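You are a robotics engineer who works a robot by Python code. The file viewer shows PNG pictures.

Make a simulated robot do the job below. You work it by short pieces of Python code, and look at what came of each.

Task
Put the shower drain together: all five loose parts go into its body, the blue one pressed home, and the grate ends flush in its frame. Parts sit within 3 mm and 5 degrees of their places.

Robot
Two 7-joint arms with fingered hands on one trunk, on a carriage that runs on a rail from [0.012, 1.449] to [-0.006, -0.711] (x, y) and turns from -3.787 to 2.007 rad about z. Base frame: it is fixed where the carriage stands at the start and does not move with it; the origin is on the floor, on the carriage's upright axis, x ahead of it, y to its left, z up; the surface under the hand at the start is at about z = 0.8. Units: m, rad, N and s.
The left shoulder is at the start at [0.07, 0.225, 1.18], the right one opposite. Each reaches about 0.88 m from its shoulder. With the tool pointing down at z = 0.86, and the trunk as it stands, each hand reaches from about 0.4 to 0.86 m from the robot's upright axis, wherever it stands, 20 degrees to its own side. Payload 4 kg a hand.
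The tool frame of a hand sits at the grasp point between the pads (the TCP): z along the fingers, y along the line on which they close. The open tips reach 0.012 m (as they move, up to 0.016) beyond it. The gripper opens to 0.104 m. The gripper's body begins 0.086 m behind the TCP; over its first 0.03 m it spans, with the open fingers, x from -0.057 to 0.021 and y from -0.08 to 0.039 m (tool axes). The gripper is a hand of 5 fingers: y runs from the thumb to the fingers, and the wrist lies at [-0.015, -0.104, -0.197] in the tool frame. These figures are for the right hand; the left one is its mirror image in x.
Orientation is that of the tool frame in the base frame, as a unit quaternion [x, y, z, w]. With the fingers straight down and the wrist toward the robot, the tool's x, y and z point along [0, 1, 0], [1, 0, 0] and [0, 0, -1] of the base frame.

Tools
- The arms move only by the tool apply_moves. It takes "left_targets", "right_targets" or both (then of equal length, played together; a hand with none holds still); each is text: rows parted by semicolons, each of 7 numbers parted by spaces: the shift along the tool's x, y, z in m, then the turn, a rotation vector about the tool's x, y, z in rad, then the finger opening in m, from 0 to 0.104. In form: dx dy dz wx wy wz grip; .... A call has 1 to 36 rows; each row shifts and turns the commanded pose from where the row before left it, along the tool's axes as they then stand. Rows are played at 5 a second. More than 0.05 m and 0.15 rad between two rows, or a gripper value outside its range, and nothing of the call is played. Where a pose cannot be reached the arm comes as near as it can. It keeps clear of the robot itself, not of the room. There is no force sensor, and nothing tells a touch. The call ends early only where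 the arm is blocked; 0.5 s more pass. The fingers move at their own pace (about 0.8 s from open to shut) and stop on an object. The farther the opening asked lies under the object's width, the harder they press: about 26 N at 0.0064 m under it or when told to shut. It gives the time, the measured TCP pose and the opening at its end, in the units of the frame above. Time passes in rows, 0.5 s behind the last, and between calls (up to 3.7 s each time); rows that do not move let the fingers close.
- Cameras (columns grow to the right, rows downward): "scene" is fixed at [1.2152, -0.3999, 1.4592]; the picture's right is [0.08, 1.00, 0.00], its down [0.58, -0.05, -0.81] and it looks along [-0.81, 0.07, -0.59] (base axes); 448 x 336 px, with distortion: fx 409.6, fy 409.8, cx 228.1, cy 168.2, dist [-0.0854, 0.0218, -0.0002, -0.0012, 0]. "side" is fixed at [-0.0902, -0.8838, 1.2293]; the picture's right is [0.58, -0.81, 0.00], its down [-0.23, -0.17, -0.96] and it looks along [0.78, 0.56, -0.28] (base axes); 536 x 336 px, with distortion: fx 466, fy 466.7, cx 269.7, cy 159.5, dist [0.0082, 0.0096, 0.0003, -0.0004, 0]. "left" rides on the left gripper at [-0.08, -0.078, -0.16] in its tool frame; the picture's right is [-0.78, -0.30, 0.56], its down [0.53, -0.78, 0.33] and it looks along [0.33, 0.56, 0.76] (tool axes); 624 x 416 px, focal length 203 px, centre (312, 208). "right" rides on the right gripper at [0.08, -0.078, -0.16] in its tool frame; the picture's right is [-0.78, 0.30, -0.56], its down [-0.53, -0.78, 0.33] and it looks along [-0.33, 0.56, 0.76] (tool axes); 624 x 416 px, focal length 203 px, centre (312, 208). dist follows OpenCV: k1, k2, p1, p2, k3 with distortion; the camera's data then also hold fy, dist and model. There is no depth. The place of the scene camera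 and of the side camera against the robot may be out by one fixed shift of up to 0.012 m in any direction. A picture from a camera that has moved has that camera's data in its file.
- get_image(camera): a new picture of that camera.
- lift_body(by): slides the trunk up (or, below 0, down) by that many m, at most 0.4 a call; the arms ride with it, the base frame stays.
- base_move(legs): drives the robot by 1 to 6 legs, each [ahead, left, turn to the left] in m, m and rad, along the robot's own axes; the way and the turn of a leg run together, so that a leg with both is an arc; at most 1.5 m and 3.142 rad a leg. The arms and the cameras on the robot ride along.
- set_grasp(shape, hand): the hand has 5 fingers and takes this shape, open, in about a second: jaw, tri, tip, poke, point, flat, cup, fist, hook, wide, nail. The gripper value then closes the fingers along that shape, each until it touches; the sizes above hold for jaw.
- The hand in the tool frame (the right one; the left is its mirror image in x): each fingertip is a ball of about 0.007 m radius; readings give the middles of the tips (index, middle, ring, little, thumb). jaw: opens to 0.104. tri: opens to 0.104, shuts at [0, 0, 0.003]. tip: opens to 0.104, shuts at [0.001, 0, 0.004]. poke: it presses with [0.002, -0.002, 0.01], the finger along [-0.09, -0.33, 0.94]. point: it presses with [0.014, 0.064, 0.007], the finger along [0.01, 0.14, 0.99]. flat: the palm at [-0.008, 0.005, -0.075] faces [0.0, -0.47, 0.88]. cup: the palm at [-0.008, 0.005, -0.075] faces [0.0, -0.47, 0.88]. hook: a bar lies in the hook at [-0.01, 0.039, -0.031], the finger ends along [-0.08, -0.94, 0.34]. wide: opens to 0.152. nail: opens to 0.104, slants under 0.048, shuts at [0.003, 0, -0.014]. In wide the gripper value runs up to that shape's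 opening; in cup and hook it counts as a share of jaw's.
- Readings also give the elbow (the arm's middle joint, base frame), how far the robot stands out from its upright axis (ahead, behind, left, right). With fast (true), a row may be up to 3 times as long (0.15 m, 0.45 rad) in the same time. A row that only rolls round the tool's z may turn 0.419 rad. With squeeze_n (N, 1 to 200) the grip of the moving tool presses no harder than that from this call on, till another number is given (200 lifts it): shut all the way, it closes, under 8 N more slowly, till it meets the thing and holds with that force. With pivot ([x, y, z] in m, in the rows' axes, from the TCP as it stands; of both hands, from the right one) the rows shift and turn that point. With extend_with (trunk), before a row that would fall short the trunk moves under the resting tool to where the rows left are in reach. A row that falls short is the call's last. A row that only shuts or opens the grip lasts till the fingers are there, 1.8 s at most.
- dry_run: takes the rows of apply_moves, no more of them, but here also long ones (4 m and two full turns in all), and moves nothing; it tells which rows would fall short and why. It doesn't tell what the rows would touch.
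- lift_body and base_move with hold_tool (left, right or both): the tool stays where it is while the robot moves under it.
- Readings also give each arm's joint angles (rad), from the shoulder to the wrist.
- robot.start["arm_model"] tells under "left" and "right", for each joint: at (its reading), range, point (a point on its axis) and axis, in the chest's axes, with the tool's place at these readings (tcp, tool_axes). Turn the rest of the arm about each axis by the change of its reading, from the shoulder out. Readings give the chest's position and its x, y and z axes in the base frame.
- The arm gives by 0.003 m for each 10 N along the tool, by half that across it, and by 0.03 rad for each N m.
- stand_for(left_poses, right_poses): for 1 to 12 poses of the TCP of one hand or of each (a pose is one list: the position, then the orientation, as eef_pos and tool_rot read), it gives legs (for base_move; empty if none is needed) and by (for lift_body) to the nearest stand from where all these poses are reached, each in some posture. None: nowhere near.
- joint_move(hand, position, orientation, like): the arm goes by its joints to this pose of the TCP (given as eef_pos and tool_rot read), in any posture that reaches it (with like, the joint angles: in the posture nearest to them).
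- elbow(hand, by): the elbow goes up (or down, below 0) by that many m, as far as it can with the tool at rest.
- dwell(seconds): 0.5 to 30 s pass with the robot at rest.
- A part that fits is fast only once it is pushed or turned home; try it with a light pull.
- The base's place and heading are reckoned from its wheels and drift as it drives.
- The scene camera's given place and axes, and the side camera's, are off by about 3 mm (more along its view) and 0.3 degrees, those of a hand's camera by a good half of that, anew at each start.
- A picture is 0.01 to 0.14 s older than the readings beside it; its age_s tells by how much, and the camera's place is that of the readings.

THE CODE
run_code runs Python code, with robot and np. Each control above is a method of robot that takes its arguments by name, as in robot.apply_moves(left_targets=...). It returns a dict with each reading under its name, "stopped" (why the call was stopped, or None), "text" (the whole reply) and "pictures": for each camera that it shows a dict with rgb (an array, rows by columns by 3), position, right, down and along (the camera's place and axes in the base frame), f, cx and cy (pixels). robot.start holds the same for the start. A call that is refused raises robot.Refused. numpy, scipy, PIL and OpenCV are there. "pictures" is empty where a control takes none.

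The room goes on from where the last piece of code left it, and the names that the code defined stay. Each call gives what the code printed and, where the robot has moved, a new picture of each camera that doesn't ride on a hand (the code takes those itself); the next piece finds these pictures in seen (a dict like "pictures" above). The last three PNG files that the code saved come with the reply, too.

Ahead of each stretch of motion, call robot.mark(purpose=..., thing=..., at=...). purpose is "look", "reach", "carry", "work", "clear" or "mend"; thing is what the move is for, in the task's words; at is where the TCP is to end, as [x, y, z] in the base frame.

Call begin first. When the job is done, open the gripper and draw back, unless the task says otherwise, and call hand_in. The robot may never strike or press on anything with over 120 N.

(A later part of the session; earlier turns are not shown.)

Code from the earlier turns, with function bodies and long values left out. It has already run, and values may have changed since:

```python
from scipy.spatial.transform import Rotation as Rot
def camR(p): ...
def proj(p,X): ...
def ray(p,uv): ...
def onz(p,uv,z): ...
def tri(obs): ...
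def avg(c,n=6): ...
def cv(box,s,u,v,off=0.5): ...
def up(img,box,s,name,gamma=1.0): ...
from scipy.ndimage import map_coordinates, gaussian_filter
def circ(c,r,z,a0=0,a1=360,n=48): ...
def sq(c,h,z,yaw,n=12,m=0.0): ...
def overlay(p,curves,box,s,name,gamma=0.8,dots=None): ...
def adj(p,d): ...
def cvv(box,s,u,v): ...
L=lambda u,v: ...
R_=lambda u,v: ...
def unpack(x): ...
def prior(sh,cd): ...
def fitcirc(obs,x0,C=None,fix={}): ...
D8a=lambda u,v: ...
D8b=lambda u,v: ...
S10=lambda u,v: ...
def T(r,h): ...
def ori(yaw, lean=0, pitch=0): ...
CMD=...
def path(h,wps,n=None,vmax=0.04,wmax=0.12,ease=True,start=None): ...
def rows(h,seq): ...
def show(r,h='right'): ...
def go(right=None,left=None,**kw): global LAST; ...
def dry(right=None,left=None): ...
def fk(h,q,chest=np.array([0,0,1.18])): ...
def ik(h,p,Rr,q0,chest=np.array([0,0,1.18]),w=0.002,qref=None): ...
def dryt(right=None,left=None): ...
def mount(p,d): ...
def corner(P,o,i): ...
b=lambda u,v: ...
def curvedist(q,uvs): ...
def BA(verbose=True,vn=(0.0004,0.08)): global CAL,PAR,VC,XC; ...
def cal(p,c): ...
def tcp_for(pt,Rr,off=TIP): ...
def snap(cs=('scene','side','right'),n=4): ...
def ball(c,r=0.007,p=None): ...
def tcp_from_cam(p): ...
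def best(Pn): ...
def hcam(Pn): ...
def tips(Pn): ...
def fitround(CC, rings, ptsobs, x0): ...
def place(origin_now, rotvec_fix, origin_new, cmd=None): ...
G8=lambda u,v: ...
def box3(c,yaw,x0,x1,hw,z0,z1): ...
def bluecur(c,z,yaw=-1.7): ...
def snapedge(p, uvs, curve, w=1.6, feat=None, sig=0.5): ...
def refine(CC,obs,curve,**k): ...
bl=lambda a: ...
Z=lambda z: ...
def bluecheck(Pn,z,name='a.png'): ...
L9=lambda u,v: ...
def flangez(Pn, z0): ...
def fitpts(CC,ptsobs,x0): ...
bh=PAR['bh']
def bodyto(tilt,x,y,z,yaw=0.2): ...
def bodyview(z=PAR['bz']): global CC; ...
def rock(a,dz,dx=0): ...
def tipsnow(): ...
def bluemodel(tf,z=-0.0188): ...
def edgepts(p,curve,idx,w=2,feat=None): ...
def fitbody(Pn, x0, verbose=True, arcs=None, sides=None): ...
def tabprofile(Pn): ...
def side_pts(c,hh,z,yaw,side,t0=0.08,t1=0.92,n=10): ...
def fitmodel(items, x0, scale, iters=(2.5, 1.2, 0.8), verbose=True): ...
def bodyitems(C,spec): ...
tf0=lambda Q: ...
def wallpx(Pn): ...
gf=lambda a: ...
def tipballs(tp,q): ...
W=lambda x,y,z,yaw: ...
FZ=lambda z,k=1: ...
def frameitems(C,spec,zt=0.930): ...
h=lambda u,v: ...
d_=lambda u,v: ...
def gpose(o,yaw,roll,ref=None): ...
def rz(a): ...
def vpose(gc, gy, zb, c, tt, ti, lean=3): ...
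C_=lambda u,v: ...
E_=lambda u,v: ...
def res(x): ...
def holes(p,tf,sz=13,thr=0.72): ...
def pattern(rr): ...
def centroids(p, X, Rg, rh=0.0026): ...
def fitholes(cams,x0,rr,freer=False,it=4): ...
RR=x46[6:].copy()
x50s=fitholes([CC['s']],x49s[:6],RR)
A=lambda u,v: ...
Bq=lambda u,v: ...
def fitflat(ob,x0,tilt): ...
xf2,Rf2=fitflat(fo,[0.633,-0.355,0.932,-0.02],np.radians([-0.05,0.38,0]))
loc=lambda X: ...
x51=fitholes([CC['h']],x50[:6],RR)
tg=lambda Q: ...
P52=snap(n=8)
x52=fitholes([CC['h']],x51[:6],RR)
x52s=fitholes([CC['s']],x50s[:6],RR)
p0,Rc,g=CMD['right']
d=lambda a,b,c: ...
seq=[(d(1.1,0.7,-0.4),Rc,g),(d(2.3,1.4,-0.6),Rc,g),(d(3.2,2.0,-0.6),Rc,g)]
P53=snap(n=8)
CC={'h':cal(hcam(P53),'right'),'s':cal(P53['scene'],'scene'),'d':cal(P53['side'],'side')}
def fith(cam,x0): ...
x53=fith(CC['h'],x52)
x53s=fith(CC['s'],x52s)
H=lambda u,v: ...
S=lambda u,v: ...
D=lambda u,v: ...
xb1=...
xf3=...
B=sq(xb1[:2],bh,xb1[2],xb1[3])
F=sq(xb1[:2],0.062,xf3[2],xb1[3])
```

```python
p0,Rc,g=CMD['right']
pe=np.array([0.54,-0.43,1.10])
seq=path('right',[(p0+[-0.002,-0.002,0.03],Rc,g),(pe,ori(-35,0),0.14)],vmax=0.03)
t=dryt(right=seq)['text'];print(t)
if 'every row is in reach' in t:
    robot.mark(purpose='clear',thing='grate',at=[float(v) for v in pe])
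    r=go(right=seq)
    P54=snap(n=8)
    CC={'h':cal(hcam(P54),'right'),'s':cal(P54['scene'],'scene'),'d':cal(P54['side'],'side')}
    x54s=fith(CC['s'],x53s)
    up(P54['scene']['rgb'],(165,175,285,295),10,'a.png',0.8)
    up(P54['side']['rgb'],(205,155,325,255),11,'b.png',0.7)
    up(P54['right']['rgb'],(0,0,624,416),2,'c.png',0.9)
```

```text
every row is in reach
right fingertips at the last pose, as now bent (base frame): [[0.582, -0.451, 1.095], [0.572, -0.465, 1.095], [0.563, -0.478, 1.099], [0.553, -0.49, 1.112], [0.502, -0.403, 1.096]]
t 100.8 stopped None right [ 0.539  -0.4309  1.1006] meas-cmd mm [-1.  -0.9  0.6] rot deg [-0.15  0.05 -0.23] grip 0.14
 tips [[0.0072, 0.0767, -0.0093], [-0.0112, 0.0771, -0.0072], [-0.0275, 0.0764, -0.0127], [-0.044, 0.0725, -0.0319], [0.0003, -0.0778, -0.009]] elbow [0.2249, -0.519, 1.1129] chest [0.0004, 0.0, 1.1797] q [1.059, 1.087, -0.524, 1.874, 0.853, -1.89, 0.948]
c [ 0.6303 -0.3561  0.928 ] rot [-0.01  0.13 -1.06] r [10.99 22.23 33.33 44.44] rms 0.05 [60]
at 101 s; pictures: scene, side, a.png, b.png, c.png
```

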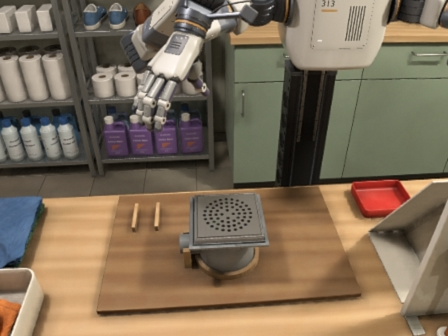

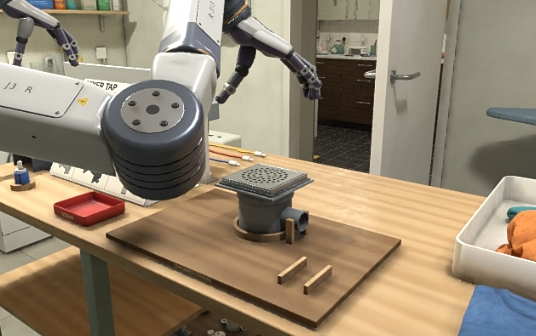

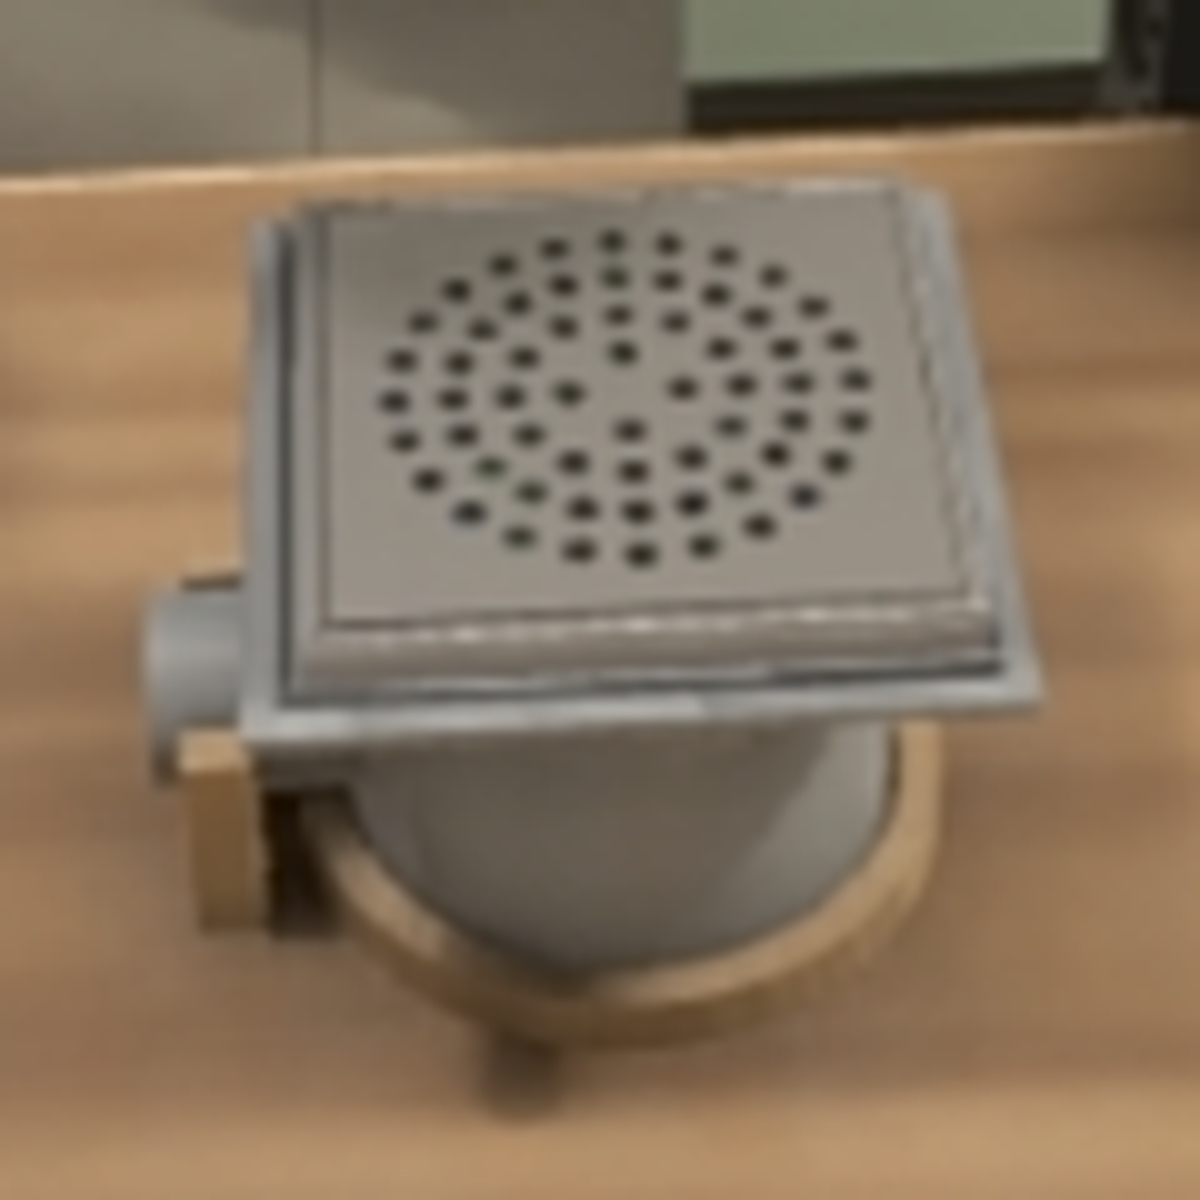

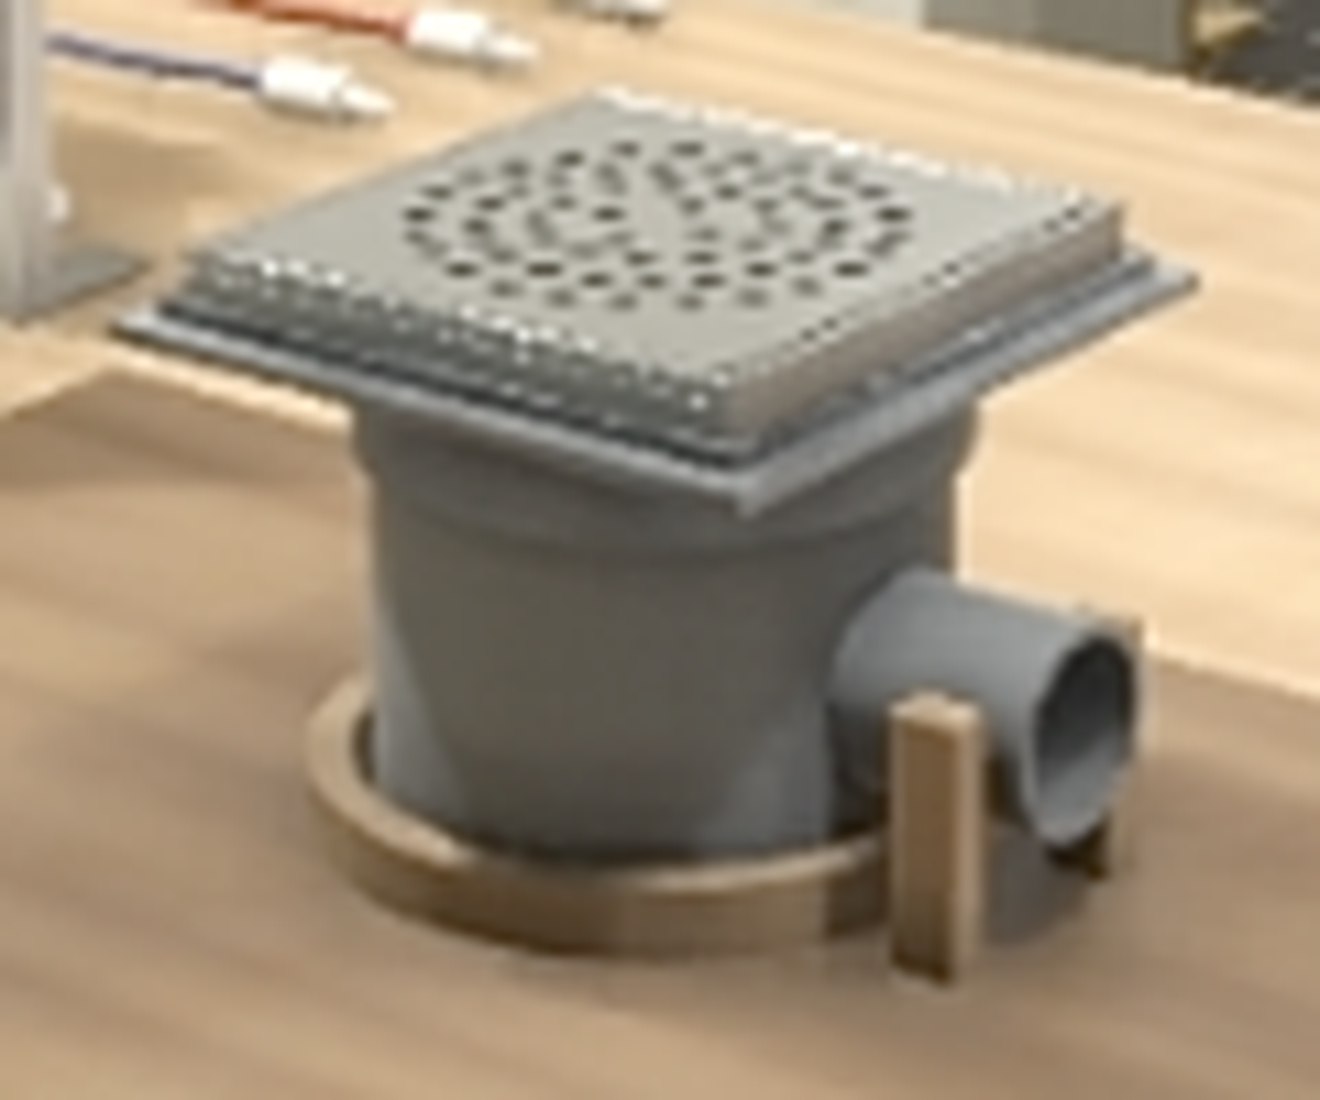

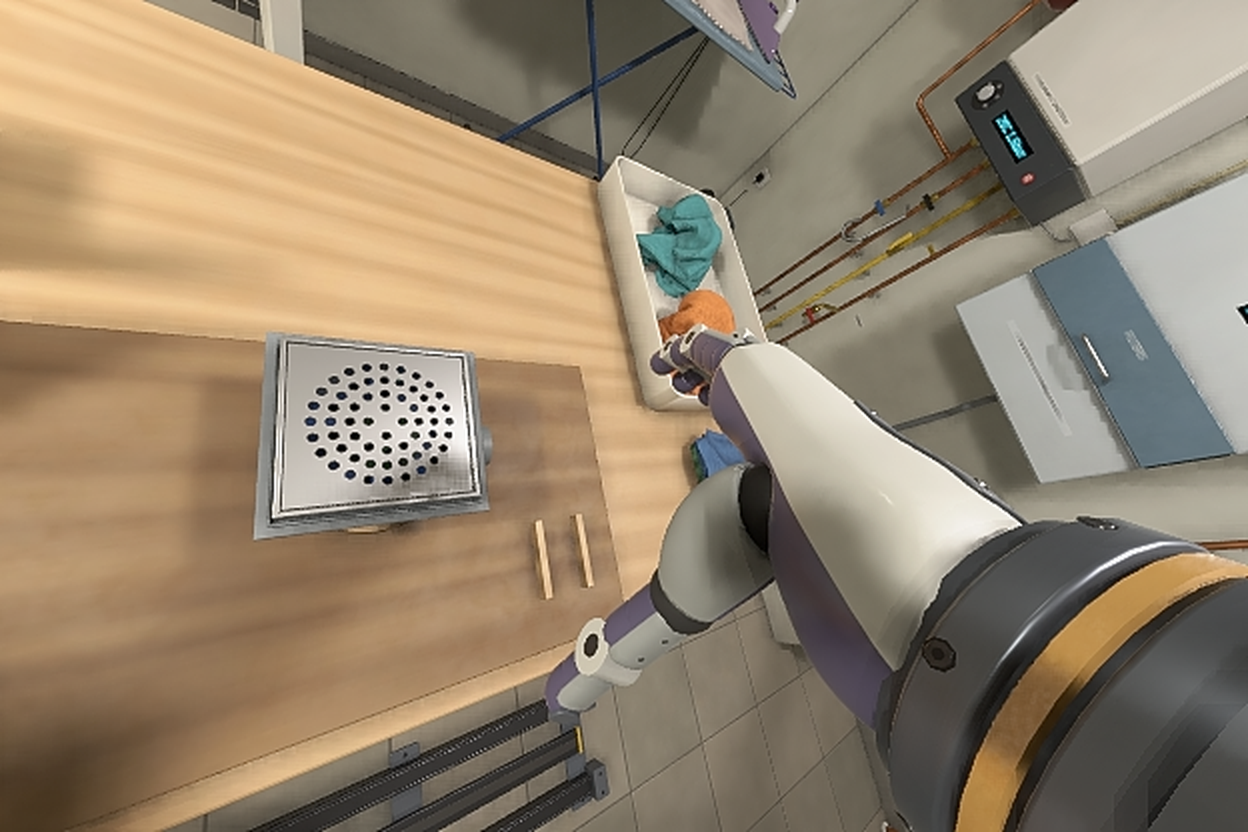

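Request:
hand_in()

```text
Handed in.
```

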